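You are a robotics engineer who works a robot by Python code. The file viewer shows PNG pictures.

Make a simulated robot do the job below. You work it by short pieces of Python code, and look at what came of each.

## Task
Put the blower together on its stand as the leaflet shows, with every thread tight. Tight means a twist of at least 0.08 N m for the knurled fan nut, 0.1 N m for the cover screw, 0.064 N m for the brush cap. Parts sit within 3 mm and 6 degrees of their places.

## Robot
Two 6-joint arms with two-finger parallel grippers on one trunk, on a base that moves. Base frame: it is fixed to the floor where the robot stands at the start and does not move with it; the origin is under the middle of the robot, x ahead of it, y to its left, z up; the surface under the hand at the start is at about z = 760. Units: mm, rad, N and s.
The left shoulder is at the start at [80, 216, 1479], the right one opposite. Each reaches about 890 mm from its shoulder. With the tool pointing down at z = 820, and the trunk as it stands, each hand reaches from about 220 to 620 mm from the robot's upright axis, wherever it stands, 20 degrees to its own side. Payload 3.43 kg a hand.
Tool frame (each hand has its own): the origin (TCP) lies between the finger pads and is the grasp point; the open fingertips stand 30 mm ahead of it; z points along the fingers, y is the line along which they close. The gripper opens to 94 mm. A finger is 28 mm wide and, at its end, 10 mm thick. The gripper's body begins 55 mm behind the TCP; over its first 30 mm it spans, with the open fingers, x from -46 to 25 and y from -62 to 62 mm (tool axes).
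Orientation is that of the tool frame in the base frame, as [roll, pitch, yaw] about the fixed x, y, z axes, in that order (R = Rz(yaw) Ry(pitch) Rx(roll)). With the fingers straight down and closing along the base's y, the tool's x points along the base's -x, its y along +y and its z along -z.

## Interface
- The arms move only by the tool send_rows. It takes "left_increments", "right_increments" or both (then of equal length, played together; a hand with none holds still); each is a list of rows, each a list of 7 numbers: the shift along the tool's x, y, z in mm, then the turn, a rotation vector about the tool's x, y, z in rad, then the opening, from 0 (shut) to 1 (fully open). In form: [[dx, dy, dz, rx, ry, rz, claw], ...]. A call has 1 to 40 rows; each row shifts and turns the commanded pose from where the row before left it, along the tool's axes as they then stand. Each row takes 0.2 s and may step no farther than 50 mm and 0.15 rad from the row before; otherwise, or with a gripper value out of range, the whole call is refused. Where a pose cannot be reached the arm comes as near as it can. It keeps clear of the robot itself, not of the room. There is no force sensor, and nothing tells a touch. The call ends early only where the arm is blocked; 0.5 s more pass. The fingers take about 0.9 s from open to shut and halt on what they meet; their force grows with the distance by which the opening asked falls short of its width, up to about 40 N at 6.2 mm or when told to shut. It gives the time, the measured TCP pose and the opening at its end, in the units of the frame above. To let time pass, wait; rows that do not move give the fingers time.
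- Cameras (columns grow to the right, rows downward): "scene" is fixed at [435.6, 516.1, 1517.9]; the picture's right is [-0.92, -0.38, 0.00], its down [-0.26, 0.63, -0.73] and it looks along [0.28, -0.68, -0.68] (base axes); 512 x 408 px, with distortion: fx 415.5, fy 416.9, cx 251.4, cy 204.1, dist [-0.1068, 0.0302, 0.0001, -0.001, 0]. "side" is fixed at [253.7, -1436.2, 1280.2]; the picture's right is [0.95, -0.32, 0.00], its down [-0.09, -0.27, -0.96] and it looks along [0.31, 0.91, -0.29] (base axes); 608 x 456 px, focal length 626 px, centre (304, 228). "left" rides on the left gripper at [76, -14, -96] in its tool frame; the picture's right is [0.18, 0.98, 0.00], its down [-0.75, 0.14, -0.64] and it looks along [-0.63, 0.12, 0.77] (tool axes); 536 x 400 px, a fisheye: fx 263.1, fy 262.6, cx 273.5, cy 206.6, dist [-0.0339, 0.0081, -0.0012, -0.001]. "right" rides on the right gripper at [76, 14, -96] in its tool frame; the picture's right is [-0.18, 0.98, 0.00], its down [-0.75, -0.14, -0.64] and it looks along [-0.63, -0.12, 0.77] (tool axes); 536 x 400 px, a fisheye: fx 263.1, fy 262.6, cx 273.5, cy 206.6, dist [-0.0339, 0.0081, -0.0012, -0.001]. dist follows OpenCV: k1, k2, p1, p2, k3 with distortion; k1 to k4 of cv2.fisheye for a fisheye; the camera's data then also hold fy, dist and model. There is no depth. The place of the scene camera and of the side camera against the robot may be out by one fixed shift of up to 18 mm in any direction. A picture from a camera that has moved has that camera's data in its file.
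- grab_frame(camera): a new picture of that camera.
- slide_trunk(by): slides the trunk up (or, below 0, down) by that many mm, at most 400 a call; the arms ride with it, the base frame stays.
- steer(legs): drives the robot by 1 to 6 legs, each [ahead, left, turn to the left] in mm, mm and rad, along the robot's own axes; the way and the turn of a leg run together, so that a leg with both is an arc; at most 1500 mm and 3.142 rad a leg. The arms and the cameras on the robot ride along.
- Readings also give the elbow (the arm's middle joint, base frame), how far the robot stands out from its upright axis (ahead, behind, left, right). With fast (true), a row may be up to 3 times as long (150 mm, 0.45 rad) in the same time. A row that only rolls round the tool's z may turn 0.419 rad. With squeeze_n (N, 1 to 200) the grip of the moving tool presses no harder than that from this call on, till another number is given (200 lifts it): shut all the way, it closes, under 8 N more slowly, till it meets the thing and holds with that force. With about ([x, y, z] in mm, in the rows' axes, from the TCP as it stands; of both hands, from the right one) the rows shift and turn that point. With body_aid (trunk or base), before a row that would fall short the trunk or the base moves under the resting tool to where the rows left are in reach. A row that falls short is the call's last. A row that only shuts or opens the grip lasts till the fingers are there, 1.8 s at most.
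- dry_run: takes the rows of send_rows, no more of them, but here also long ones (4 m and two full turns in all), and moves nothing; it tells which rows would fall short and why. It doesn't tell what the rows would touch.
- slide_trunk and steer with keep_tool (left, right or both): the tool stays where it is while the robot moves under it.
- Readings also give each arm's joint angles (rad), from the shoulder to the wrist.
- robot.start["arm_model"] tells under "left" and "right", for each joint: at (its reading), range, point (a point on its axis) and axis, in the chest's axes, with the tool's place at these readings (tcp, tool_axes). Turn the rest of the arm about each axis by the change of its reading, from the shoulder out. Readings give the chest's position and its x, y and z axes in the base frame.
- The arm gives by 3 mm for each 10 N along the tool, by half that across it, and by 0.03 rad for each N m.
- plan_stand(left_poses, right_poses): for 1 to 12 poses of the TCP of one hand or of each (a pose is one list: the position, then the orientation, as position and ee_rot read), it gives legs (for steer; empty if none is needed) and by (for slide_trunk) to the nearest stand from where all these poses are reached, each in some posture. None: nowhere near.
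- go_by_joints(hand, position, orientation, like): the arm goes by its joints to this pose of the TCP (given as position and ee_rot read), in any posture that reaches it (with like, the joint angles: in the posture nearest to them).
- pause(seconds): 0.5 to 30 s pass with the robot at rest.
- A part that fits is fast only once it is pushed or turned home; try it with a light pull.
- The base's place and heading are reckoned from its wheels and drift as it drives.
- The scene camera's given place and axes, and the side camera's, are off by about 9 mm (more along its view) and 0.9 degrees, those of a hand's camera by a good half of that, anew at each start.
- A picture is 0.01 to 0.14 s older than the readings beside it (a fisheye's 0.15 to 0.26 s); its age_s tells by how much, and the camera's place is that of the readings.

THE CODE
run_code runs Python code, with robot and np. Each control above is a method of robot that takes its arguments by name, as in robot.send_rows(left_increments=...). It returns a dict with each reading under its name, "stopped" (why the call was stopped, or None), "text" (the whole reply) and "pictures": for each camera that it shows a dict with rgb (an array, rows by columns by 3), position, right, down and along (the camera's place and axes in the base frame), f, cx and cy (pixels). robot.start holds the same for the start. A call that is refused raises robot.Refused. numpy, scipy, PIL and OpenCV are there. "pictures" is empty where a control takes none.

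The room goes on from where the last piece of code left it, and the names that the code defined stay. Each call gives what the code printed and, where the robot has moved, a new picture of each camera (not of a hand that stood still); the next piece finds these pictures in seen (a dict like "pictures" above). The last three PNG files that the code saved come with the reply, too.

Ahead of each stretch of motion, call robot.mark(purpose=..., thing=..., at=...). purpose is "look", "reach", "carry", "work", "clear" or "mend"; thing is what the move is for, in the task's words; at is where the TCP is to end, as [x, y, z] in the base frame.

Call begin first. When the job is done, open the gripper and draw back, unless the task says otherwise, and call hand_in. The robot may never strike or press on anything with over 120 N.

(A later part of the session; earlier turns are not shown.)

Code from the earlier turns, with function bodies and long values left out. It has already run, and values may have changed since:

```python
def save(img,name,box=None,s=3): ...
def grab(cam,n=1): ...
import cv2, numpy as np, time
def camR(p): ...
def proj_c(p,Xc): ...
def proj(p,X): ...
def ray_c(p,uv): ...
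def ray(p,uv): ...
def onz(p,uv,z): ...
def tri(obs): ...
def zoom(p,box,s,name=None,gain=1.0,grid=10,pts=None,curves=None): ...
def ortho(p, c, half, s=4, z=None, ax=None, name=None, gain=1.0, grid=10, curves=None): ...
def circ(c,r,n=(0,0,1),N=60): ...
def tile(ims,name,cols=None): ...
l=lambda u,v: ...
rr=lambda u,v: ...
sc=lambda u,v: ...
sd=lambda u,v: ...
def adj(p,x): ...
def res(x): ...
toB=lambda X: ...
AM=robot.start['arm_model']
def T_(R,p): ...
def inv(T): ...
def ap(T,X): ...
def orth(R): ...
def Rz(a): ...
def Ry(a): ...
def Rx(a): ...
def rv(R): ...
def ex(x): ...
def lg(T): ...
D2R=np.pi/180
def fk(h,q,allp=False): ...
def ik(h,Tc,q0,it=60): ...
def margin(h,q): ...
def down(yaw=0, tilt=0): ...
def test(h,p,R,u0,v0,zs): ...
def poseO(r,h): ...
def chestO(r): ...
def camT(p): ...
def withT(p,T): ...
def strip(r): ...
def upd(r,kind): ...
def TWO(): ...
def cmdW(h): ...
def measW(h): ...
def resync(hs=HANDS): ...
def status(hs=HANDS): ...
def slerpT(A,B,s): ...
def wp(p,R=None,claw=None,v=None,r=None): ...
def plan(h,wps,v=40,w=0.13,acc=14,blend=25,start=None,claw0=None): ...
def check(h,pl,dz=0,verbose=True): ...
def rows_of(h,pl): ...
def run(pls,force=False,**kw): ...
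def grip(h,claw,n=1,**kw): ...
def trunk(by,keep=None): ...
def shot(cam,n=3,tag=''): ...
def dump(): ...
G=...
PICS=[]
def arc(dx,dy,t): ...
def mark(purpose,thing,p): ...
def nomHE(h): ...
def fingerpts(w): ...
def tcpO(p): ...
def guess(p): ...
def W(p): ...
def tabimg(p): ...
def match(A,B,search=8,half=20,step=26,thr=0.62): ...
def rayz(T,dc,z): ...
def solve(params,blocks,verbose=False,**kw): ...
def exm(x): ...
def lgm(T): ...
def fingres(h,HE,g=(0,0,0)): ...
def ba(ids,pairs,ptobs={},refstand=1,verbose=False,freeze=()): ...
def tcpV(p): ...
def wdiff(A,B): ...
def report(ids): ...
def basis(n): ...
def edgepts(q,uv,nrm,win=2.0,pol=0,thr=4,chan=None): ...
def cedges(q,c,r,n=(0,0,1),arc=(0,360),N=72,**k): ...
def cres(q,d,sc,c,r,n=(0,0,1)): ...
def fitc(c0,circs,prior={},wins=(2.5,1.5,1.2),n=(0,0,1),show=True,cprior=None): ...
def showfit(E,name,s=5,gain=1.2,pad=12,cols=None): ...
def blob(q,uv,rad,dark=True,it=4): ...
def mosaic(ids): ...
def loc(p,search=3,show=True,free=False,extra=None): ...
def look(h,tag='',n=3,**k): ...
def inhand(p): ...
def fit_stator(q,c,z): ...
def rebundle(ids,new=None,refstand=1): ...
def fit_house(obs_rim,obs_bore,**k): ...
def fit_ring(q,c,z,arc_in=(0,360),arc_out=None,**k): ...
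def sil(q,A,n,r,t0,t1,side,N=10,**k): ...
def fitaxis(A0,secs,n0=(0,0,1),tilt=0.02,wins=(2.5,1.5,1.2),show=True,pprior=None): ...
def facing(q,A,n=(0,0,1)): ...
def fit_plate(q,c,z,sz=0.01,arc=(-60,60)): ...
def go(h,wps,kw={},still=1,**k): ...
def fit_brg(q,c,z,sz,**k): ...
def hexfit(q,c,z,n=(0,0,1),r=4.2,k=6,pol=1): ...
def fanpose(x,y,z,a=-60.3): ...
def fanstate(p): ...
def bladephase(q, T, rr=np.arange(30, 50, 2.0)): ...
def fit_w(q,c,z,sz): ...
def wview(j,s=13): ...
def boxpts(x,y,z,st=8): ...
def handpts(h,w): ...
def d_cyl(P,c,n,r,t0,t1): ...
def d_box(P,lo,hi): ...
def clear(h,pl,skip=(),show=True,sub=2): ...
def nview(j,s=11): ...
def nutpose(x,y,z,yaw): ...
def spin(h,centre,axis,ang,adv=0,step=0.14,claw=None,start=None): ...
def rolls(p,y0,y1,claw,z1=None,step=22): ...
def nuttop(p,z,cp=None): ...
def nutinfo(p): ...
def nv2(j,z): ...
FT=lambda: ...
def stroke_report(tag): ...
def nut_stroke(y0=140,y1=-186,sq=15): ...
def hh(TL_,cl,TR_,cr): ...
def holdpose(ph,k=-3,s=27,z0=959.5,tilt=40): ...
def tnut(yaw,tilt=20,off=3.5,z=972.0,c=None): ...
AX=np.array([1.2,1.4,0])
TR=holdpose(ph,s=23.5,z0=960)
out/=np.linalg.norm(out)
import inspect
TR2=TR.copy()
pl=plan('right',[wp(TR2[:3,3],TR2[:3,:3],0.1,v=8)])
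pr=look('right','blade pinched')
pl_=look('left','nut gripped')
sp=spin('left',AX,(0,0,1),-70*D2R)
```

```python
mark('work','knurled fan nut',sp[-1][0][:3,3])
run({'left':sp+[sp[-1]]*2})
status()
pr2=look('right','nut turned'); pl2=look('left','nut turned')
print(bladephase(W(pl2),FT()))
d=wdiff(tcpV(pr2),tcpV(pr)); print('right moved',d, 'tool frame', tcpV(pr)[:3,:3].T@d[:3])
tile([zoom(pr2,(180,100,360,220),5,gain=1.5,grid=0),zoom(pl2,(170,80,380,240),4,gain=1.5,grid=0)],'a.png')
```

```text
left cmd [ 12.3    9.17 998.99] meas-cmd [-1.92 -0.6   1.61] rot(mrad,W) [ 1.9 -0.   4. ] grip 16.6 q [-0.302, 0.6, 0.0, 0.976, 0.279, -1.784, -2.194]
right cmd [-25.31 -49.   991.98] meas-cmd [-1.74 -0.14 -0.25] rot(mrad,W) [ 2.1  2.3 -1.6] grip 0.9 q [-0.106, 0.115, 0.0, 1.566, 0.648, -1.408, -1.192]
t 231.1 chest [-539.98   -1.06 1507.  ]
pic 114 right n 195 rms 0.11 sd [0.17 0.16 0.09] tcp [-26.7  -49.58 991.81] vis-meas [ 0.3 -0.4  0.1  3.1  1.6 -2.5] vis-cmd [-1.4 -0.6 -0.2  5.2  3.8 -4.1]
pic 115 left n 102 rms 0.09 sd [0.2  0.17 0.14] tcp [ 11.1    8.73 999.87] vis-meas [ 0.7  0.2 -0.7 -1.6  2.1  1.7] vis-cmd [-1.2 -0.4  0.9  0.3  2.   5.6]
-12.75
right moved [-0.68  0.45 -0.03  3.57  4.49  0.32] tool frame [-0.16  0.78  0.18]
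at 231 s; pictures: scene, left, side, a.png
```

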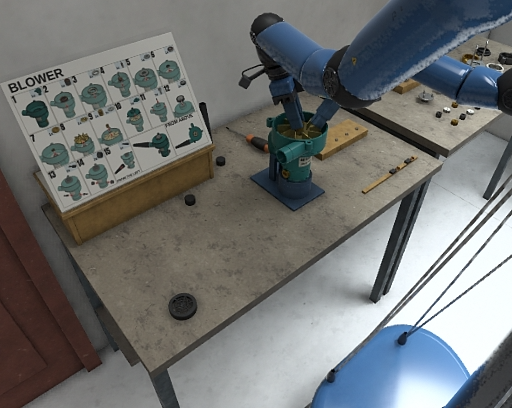

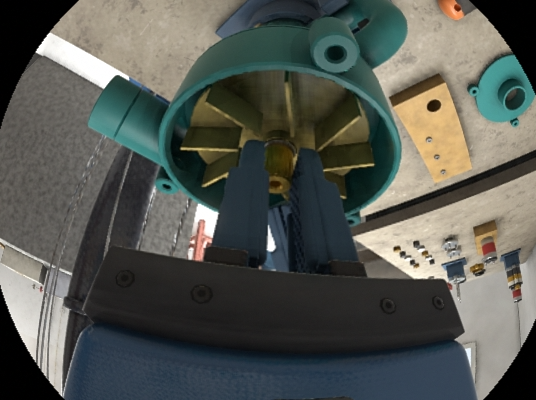

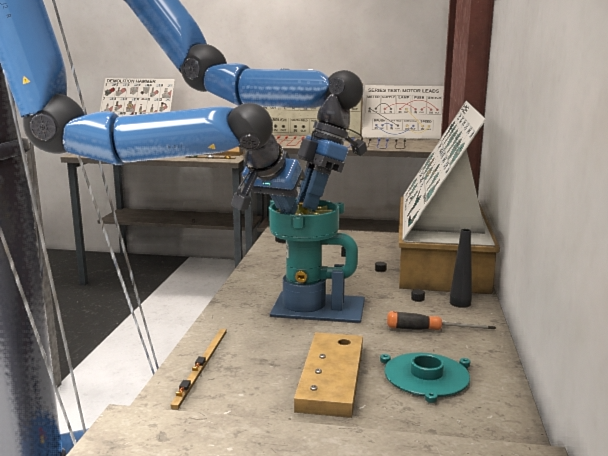

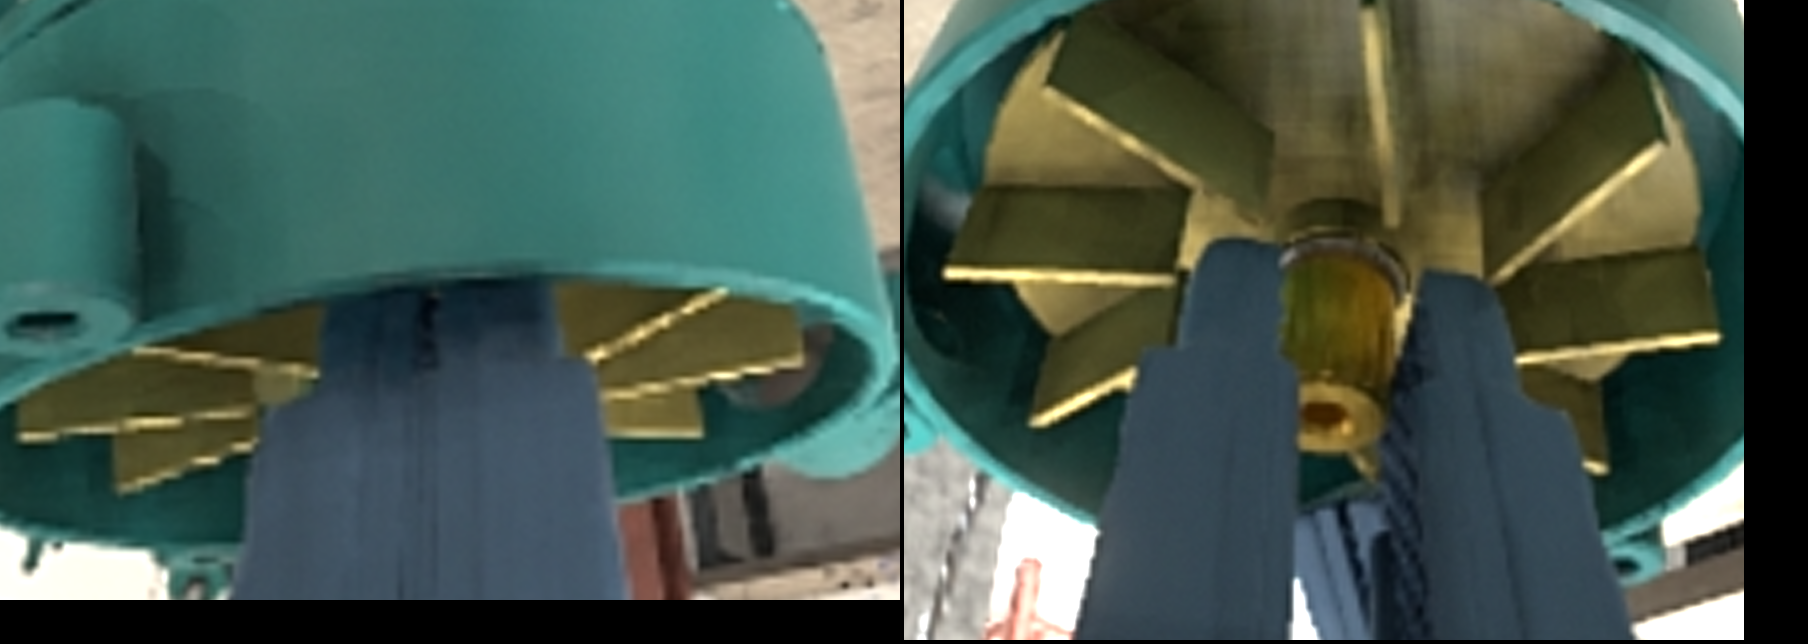

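```python
mark('clear','knurled fan nut',cmdW('left')[:3,3])
grip('left',0.26,3)
status()
pr3=look('right','nut released'); pl3=look('left','nut released')
print(bladephase(W(pl3),FT()))
d=wdiff(tcpV(pr3),tcpV(pr2)); print('right moved',d, 'tool frame', tcpV(pr)[:3,:3].T@d[:3])
d=wdiff(tcpV(pl3),tcpV(pl2)); print('left moved',d)
tile([zoom(p,(250,125,310,205),9,gain=2,grid=0) for p in (pl_,pl2,pl3)],'a.png')
```

```text
left cmd [ 12.3    9.17 998.99] meas-cmd [-2.02 -0.2   1.71] rot(mrad,W) [ 1.9 -0.   4. ] grip 24.6 q [-0.302, 0.6, 0.0, 0.974, 0.279, -1.784, -2.196]
right cmd [-25.31 -49.   991.98] meas-cmd [-1.37 -0.4  -0.15] rot(mrad,W) [ 1.  -1.5 -2.9] grip 0.8 q [-0.105, 0.115, 0.0, 1.566, 0.646, -1.41, -1.194]
t 232.1 chest [-540.21   -0.84 1507.1 ]
pic 116 right n 192 rms 0.12 sd [0.18 0.16 0.09] tcp [-26.36 -49.88 991.79] vis-meas [ 0.3 -0.5 -0.   1.8  3.7  1.5] vis-cmd [-1.1 -0.9 -0.2  2.8  2.2 -1.4]
pic 117 left n 103 rms 0.1 sd [0.2  0.16 0.13] tcp [ 10.93   9.18 999.96] vis-meas [ 0.7  0.2 -0.7 -1.9  0.8 -3.3] vis-cmd [-1.4  0.   1.  -0.   0.8  0.6]
-11.75
right moved [ 0.34 -0.3  -0.02 -2.41 -1.65  2.71] tool frame [ 0.16 -0.42 -0.11]
left moved [-0.16  0.45  0.09 -0.31 -1.24 -4.99]
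at 232 s; pictures: scene, left, side, a.png
```

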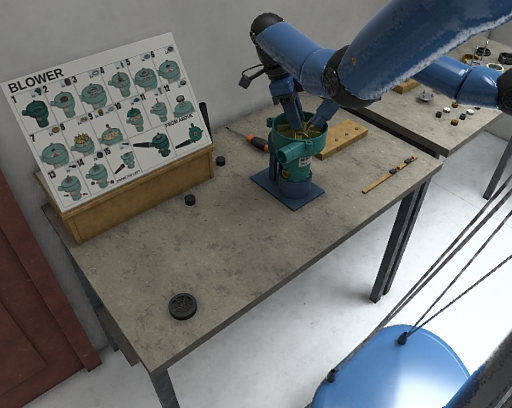

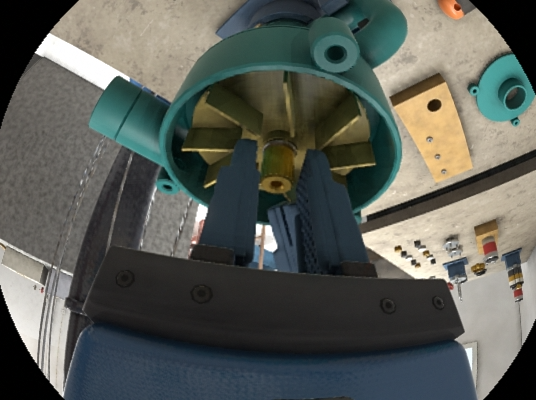

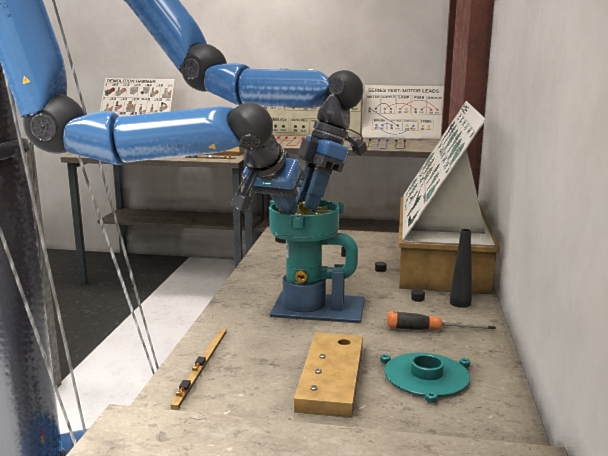

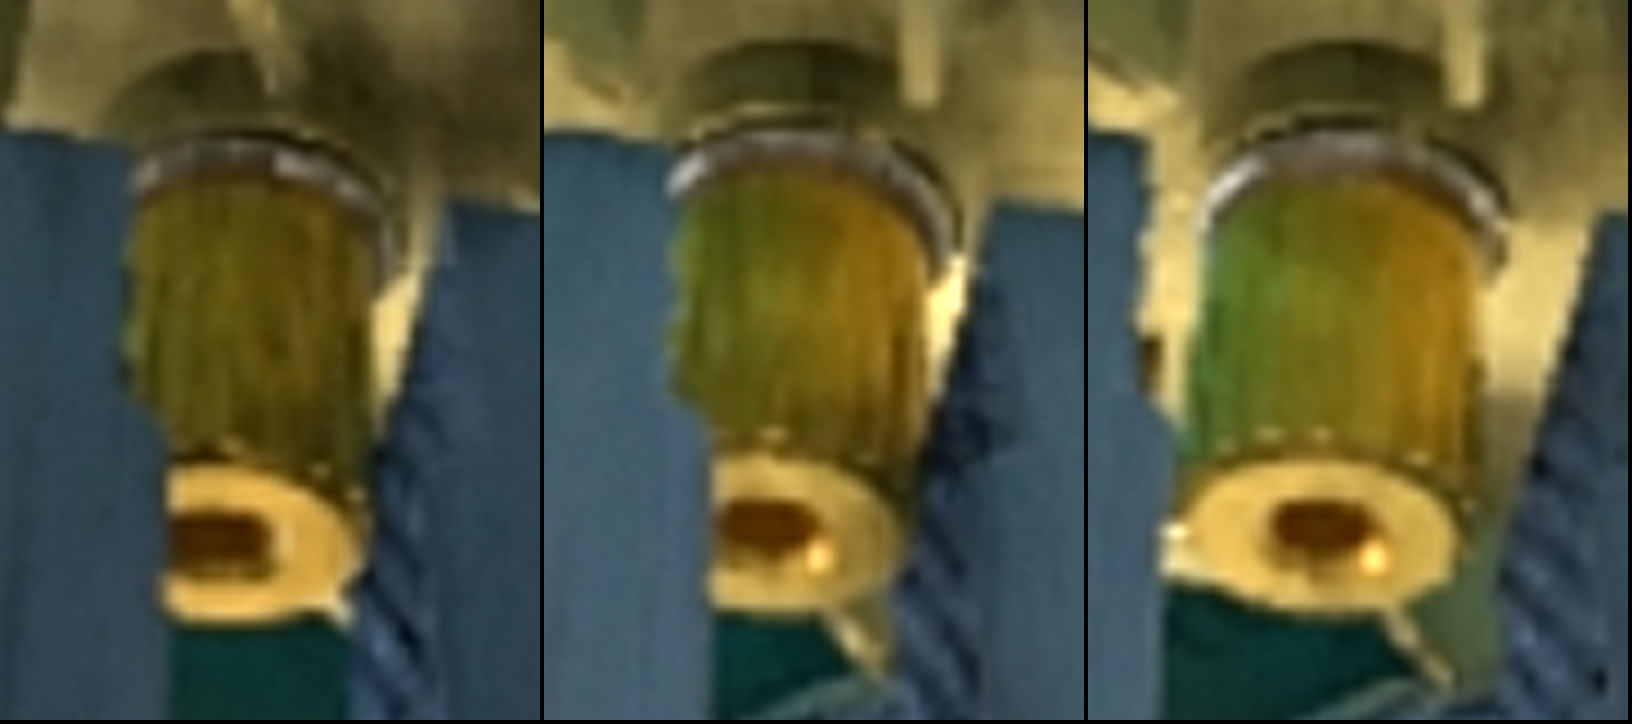

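```python
mark('work','knurled fan nut',cmdW('left')[:3,3])
bk=spin('left',AX,(0,0,1),40*D2R,claw=0.26)
run({'left':bk})
grip('left',0,1,squeeze_n=34)
fw=spin('left',AX,(0,0,1),-40*D2R,claw=0)
run({'left':fw+[fw[-1]]*2})
status()
pr4=look('right','nut turned 2'); pl4=look('left','nut turned 2')
print(bladephase(W(pl4),FT()))
d=wdiff(tcpV(pr4),tcpV(pr3)); print('right moved',d, 'tool frame', tcpV(pr)[:3,:3].T@d[:3])
d=wdiff(tcpV(pl4),tcpV(pl3)); print('left moved',d)
```

```text
left cmd [ 12.3    9.17 998.99] meas-cmd [-0.74  0.81  0.81] rot(mrad,W) [-0.7 -3.1 -3.6] grip 16.6 q [-0.302, 0.602, 0.0, 0.974, 0.278, -1.782, -2.201]
right cmd [-25.31 -49.   991.98] meas-cmd [-1.01 -0.89  0.35] rot(mrad,W) [ 1.6  4.  -0.3] grip 0.9 q [-0.105, 0.117, 0.0, 1.566, 0.646, -1.414, -1.192]
t 237.1 chest [-539.81   -0.74 1507.  ]
pic 118 right n 194 rms 0.12 sd [0.17 0.16 0.09] tcp [-26.47 -50.03 991.93] vis-meas [-0.2 -0.1 -0.4  2.2  1.2 -1.4] vis-cmd [-1.2 -1.  -0.1  3.8  5.2 -1.7]
pic 119 left n 48 rms 0.1 sd [0.41 0.26 0.23] tcp [  11.96    8.84 1000.03] vis-meas [ 0.4 -1.1  0.2 -2.  -0.8 10.7] vis-cmd [-0.3 -0.3  1.  -2.7 -4.   7.1]
-12.25
right moved [-0.11 -0.15  0.14  0.98  3.05 -0.3 ] tool frame [ 0.04  0.07 -0.22]
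left moved [ 1.03 -0.33  0.07 -2.7  -4.77  6.44]
at 237 s; pictures: scene, left, side
```

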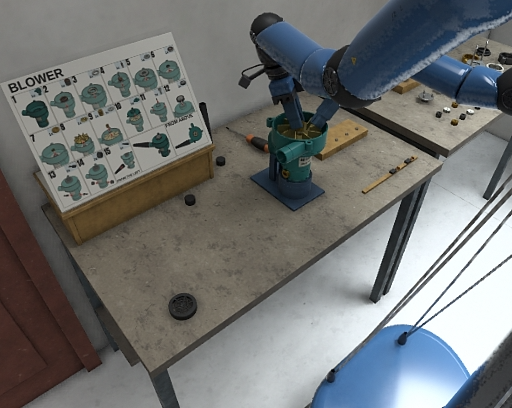

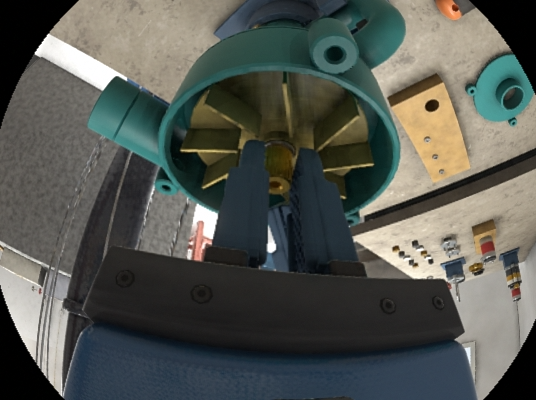

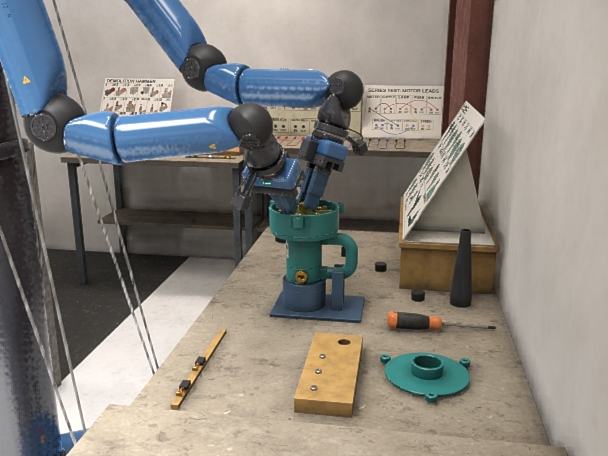

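```python
pl5=look('left','nut gripped still',n=10)
def unroll(p,r=8.6,z0=957,z1=982,c=(0.15,0.42),a0=None,s=12,hw=80):
    q=W(p); v=q['position'][:2]-np.array(c); am=np.degrees(np.arctan2(v[1],v[0])) if a0 is None else a0
    a=np.radians(am+np.arange(-hw,hw,0.25)); z=np.arange(z0,z1,1/s)
    A,Z=np.meshgrid(a,z); X=np.stack([c[0]+r*np.cos(A),c[1]+r*np.sin(A),Z],-1)
    uv=proj(q,X.reshape(-1,3)).reshape(A.shape+(2,)).astype(np.float32)
    im=cv2.remap(q['f32'],uv[...,0],uv[...,1],cv2.INTER_CUBIC); return im,am
ims=[]
for p in (PICS[111],pl_,pl2,pl3,pl4,pl5):
    im,am=unroll(p); g=im.sum(2); hp=g-cv2.GaussianBlur(g,(0,0),20)
    print(p['id'],round(am,1))
    ims.append(np.clip(im*2.2,0,255).astype(np.uint8))
tile(ims,'a.png',2)
tile([zoom(p,(250,125,310,205),9,gain=2,grid=0) for p in (pl3,pl4,pl5)],'b.png')
```

```text
pic 120 left n 49 rms 0.09 sd [0.41 0.26 0.23] tcp [  11.96    8.83 1000.04] vis-meas [ 0.4 -1.2  0.2 -2.  -0.9 10.7] vis-cmd [-0.3 -0.3  1.  -2.7 -4.   7.1]
111 112.6
113 112.5
115 42.9
117 42.9
119 42.9
120 42.9
at 237 s; pictures: a.png, b.png
```

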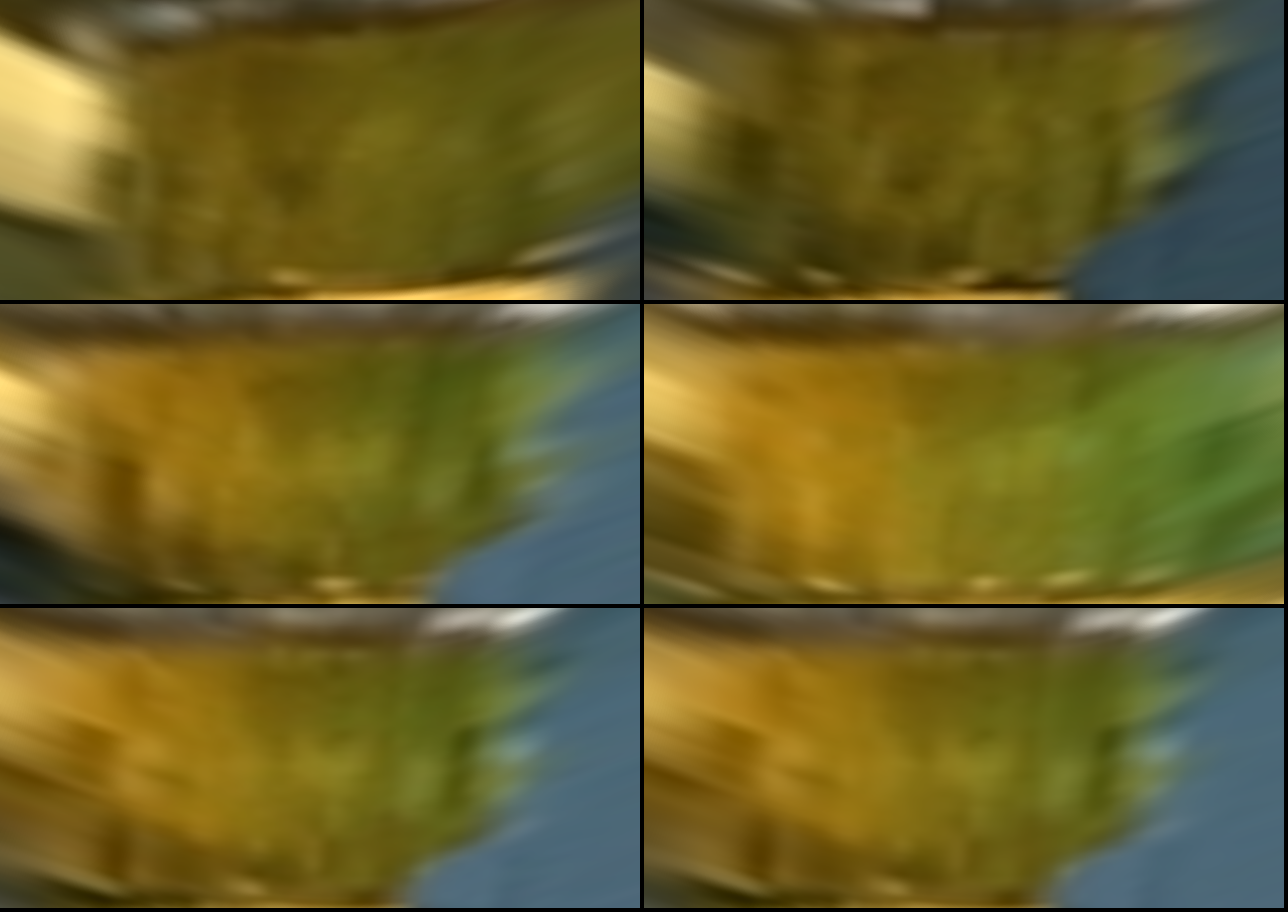

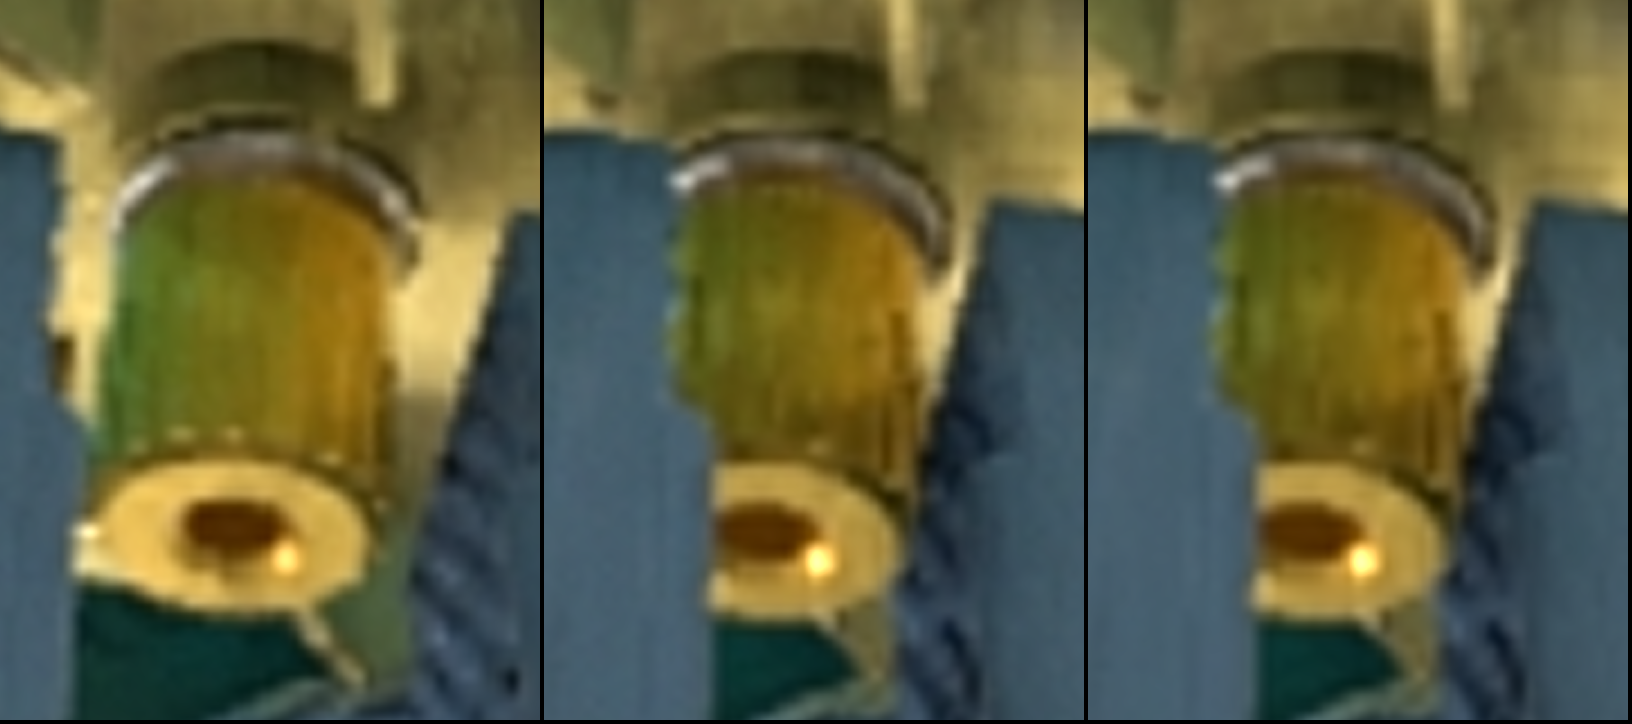

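```python
fw=spin('left',AX,(0,0,1),-11*D2R,claw=0,step=0.1)
print(len(fw),[round(hh(T,0.18,cmdW('right'),0.02),1) for T,c in fw])
mark('work','knurled fan nut',fw[-1][0][:3,3])
r=run({'left':fw})
status()
pr6=look('right','nut turned 3',n=5); pl6=look('left','nut turned 3',n=5)
print(bladephase(W(pl6),FT()))
d=wdiff(tcpV(pr6),tcpV(pr3)); print('right moved',d, 'tool frame', tcpV(pr)[:3,:3].T@d[:3])
ims=[]
for p in (pl2,pl3,pl5,pl6):
    im,am=unroll(p,a0=42.9); ims.append(np.clip(im*2.2,0,255).astype(np.uint8))
tile(ims,'a.png',2)
tile([zoom(p,(250,125,310,205),9,gain=2,grid=0) for p in (pl3,pl5,pl6)],'b.png')
```

```text
3 [np.float64(10.1), np.float64(8.3), np.float64(7.5)]
left cmd [ 13.58   6.91 998.99] meas-cmd [-2.19  0.16  0.22] rot(mrad,W) [-1.2 -0.9  2. ] grip 16.9 q [-0.321, 0.649, 0.0, 0.887, 0.239, -1.792, -2.375]
right cmd [-25.31 -49.   991.98] meas-cmd [-1.19 -0.76  0.45] rot(mrad,W) [-2.5  4.4  1.1] grip 0.8 q [-0.106, 0.117, 0.0, 1.566, 0.644, -1.415, -1.192]
t 238.1 chest [-539.85   -0.88 1507.1 ]
pic 121 right n 191 rms 0.12 sd [0.17 0.16 0.09] tcp [-26.55 -49.98 992.05] vis-meas [-0.1 -0.2 -0.4  5.1  1.5 -1.8] vis-cmd [-1.2 -1.   0.1  2.6  5.9 -0.8]
pic 122 left n 115 rms 0.09 sd [0.19 0.16 0.12] tcp [  12.61    6.41 1000.12] vis-meas [ 1.2 -0.7  0.9  0.2  3.1  6.8] vis-cmd [-1.  -0.5  1.1 -0.9  2.2  8.8]
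-14.0
right moved [-0.19 -0.1   0.27 -0.21  3.73  0.64] tool frame [-0.05  0.15 -0.3 ]
at 238 s; pictures: scene, left, side, a.png, b.png
```

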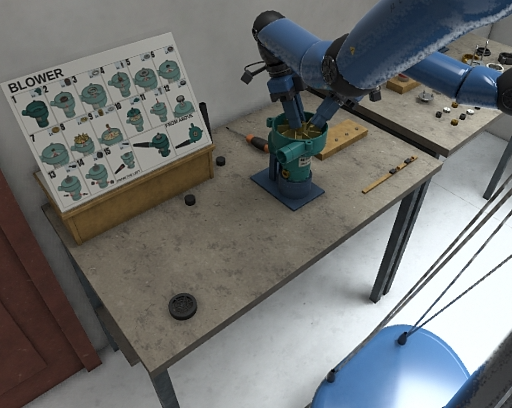

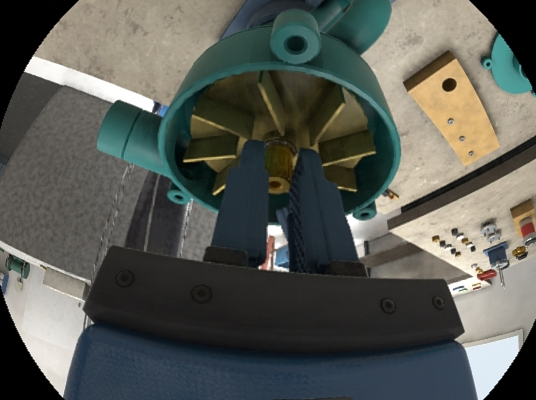

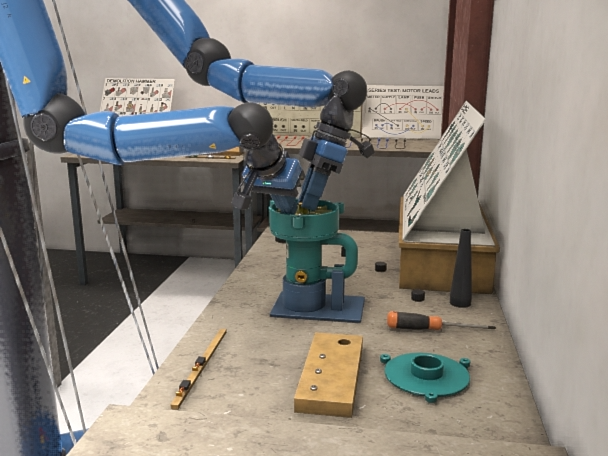

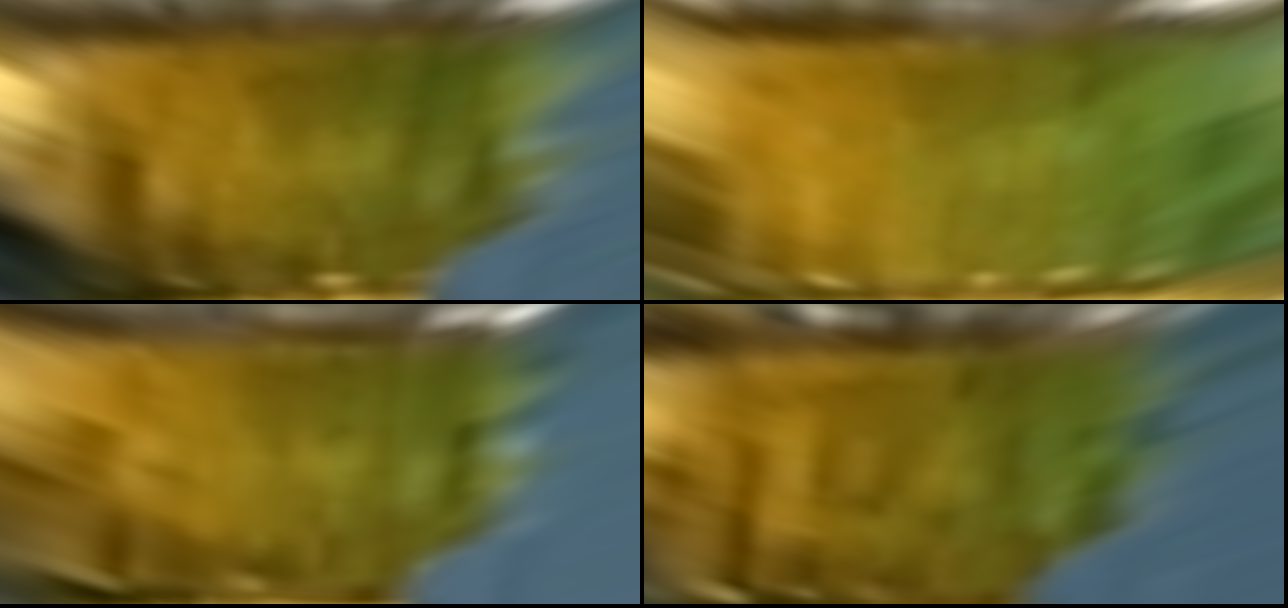

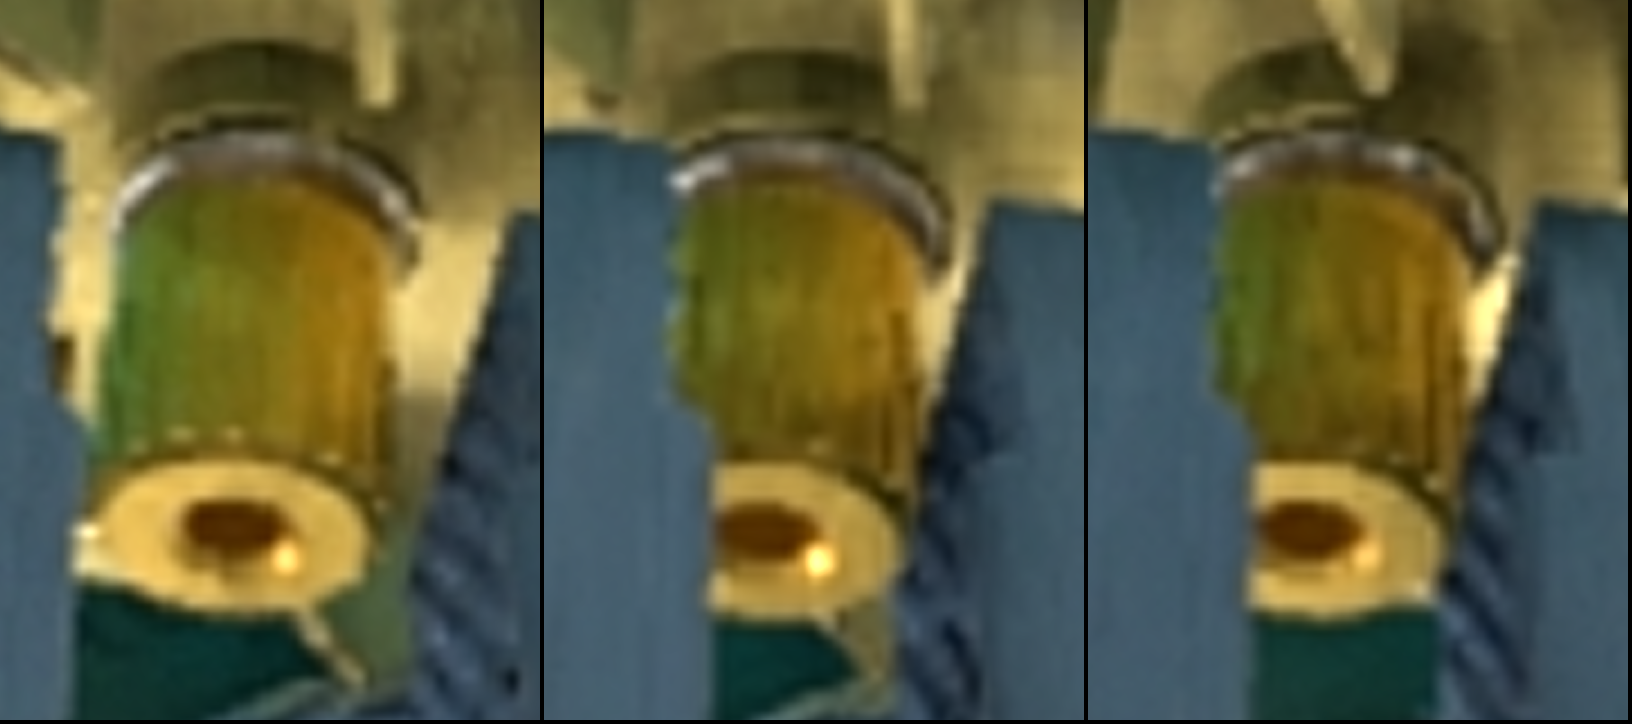

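```python
for p in PICS: 
    if p['id']<110: print(p['id'],p['cam'],p['tag'],end=' | ')
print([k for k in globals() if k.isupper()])
print(AM['right']['range'],AM['left']['range'])
tile([PICS[i]['rgb'] for i in (4,8,27,29,30,122)],'a.png',3)
```

```text
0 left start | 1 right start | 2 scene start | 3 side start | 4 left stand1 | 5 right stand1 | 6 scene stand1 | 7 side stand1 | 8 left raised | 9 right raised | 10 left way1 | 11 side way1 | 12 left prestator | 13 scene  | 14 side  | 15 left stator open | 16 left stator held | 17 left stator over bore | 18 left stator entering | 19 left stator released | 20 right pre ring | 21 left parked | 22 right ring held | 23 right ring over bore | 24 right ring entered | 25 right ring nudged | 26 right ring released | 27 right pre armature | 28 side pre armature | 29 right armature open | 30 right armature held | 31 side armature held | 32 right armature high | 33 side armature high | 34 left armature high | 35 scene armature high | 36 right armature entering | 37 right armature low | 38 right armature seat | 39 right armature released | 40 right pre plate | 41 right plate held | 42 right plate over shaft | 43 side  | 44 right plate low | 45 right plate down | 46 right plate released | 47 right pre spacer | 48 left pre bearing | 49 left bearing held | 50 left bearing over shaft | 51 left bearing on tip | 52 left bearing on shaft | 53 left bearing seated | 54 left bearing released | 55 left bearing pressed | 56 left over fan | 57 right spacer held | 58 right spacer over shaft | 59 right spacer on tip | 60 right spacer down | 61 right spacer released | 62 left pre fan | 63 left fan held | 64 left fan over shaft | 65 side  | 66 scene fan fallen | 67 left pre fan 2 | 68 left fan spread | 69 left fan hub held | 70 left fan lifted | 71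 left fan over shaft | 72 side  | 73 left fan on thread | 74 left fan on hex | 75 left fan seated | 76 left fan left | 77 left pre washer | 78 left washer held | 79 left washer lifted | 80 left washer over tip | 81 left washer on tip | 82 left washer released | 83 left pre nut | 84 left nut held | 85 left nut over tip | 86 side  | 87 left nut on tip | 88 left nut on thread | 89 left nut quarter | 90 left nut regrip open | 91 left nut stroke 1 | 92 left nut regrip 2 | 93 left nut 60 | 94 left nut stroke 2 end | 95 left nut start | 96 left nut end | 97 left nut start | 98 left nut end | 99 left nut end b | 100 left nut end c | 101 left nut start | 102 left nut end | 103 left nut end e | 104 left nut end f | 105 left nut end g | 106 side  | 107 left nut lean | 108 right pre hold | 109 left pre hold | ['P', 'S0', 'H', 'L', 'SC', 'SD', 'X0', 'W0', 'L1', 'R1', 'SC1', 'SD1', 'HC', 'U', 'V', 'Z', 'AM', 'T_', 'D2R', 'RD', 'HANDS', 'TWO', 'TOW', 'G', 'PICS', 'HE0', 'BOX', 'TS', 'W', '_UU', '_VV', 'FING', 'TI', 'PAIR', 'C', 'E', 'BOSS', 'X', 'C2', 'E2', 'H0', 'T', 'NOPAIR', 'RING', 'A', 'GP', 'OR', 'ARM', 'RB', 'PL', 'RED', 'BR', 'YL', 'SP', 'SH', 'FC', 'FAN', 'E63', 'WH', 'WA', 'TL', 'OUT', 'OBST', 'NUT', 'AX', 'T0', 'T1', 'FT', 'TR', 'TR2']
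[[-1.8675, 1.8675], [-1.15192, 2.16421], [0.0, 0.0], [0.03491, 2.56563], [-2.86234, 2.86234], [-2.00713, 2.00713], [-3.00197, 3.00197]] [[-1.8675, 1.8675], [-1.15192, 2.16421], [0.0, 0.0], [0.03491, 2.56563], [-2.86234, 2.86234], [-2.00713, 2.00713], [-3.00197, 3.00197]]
at 238 s; pictures: a.png
```

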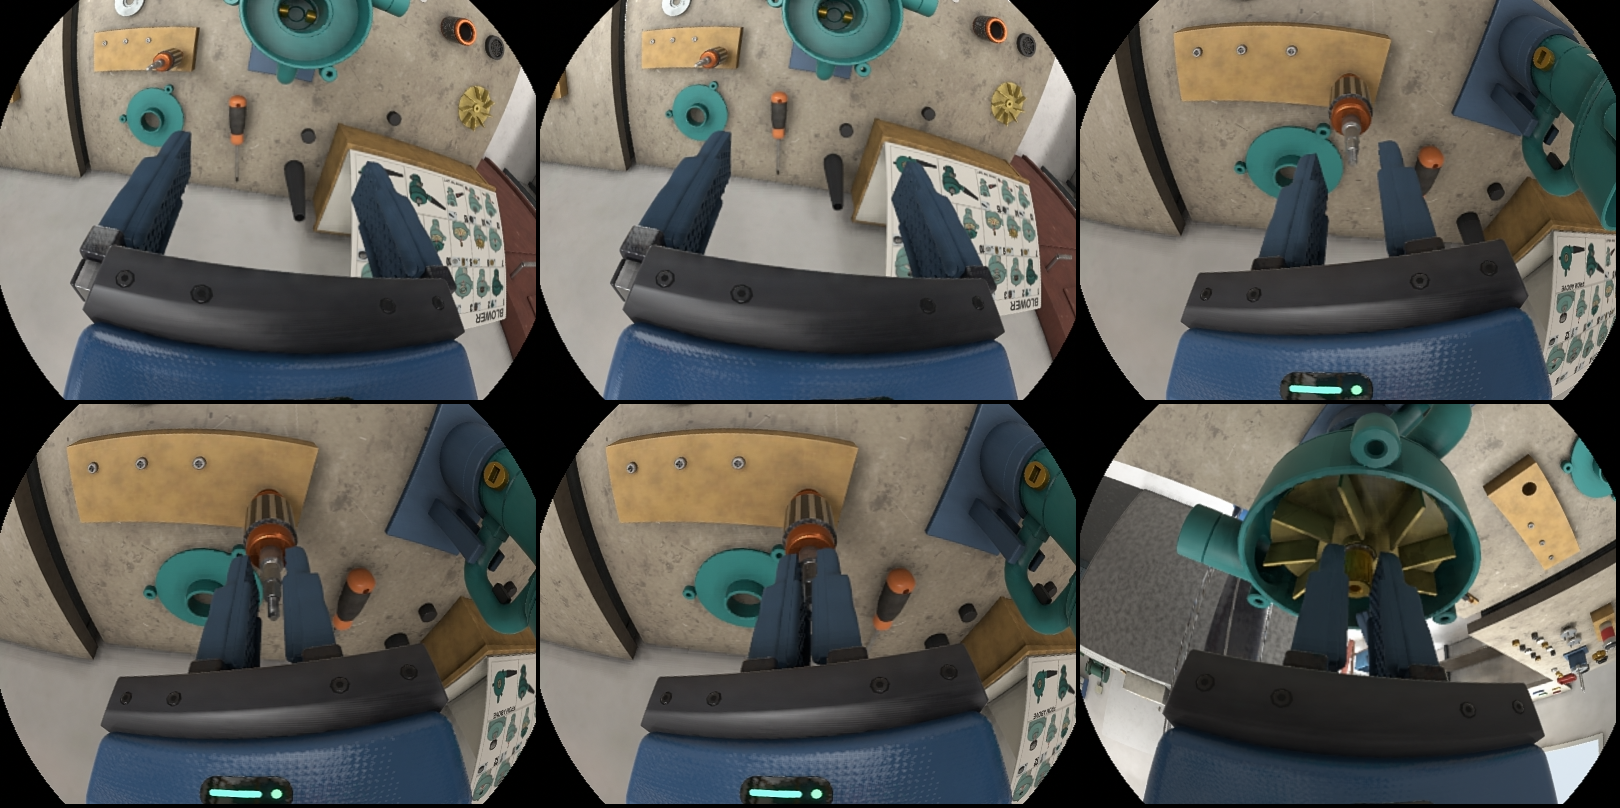

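```python
ps=shot('scene',12,'leaflet')
# rectify leaflet via homography
src=np.float32([[0,68],[171,32],[212,143],[62,208]])
zoom(ps,(0,25,225,220),8,'a.png',gain=1.2,grid=0)
tile([zoom(PICS[29],(80,45,220,80),12,gain=1.3,grid=0),zoom(PICS[29],(135,135,275,230),12,gain=1.3,grid=0)],'b.png',1)
tile([PICS[i]['rgb'] for i in (10,12,15,21,48,56,62,67,77,79,83,84)],'c.png',3)
```

```text
at 238 s; pictures: a.png, c.png
```

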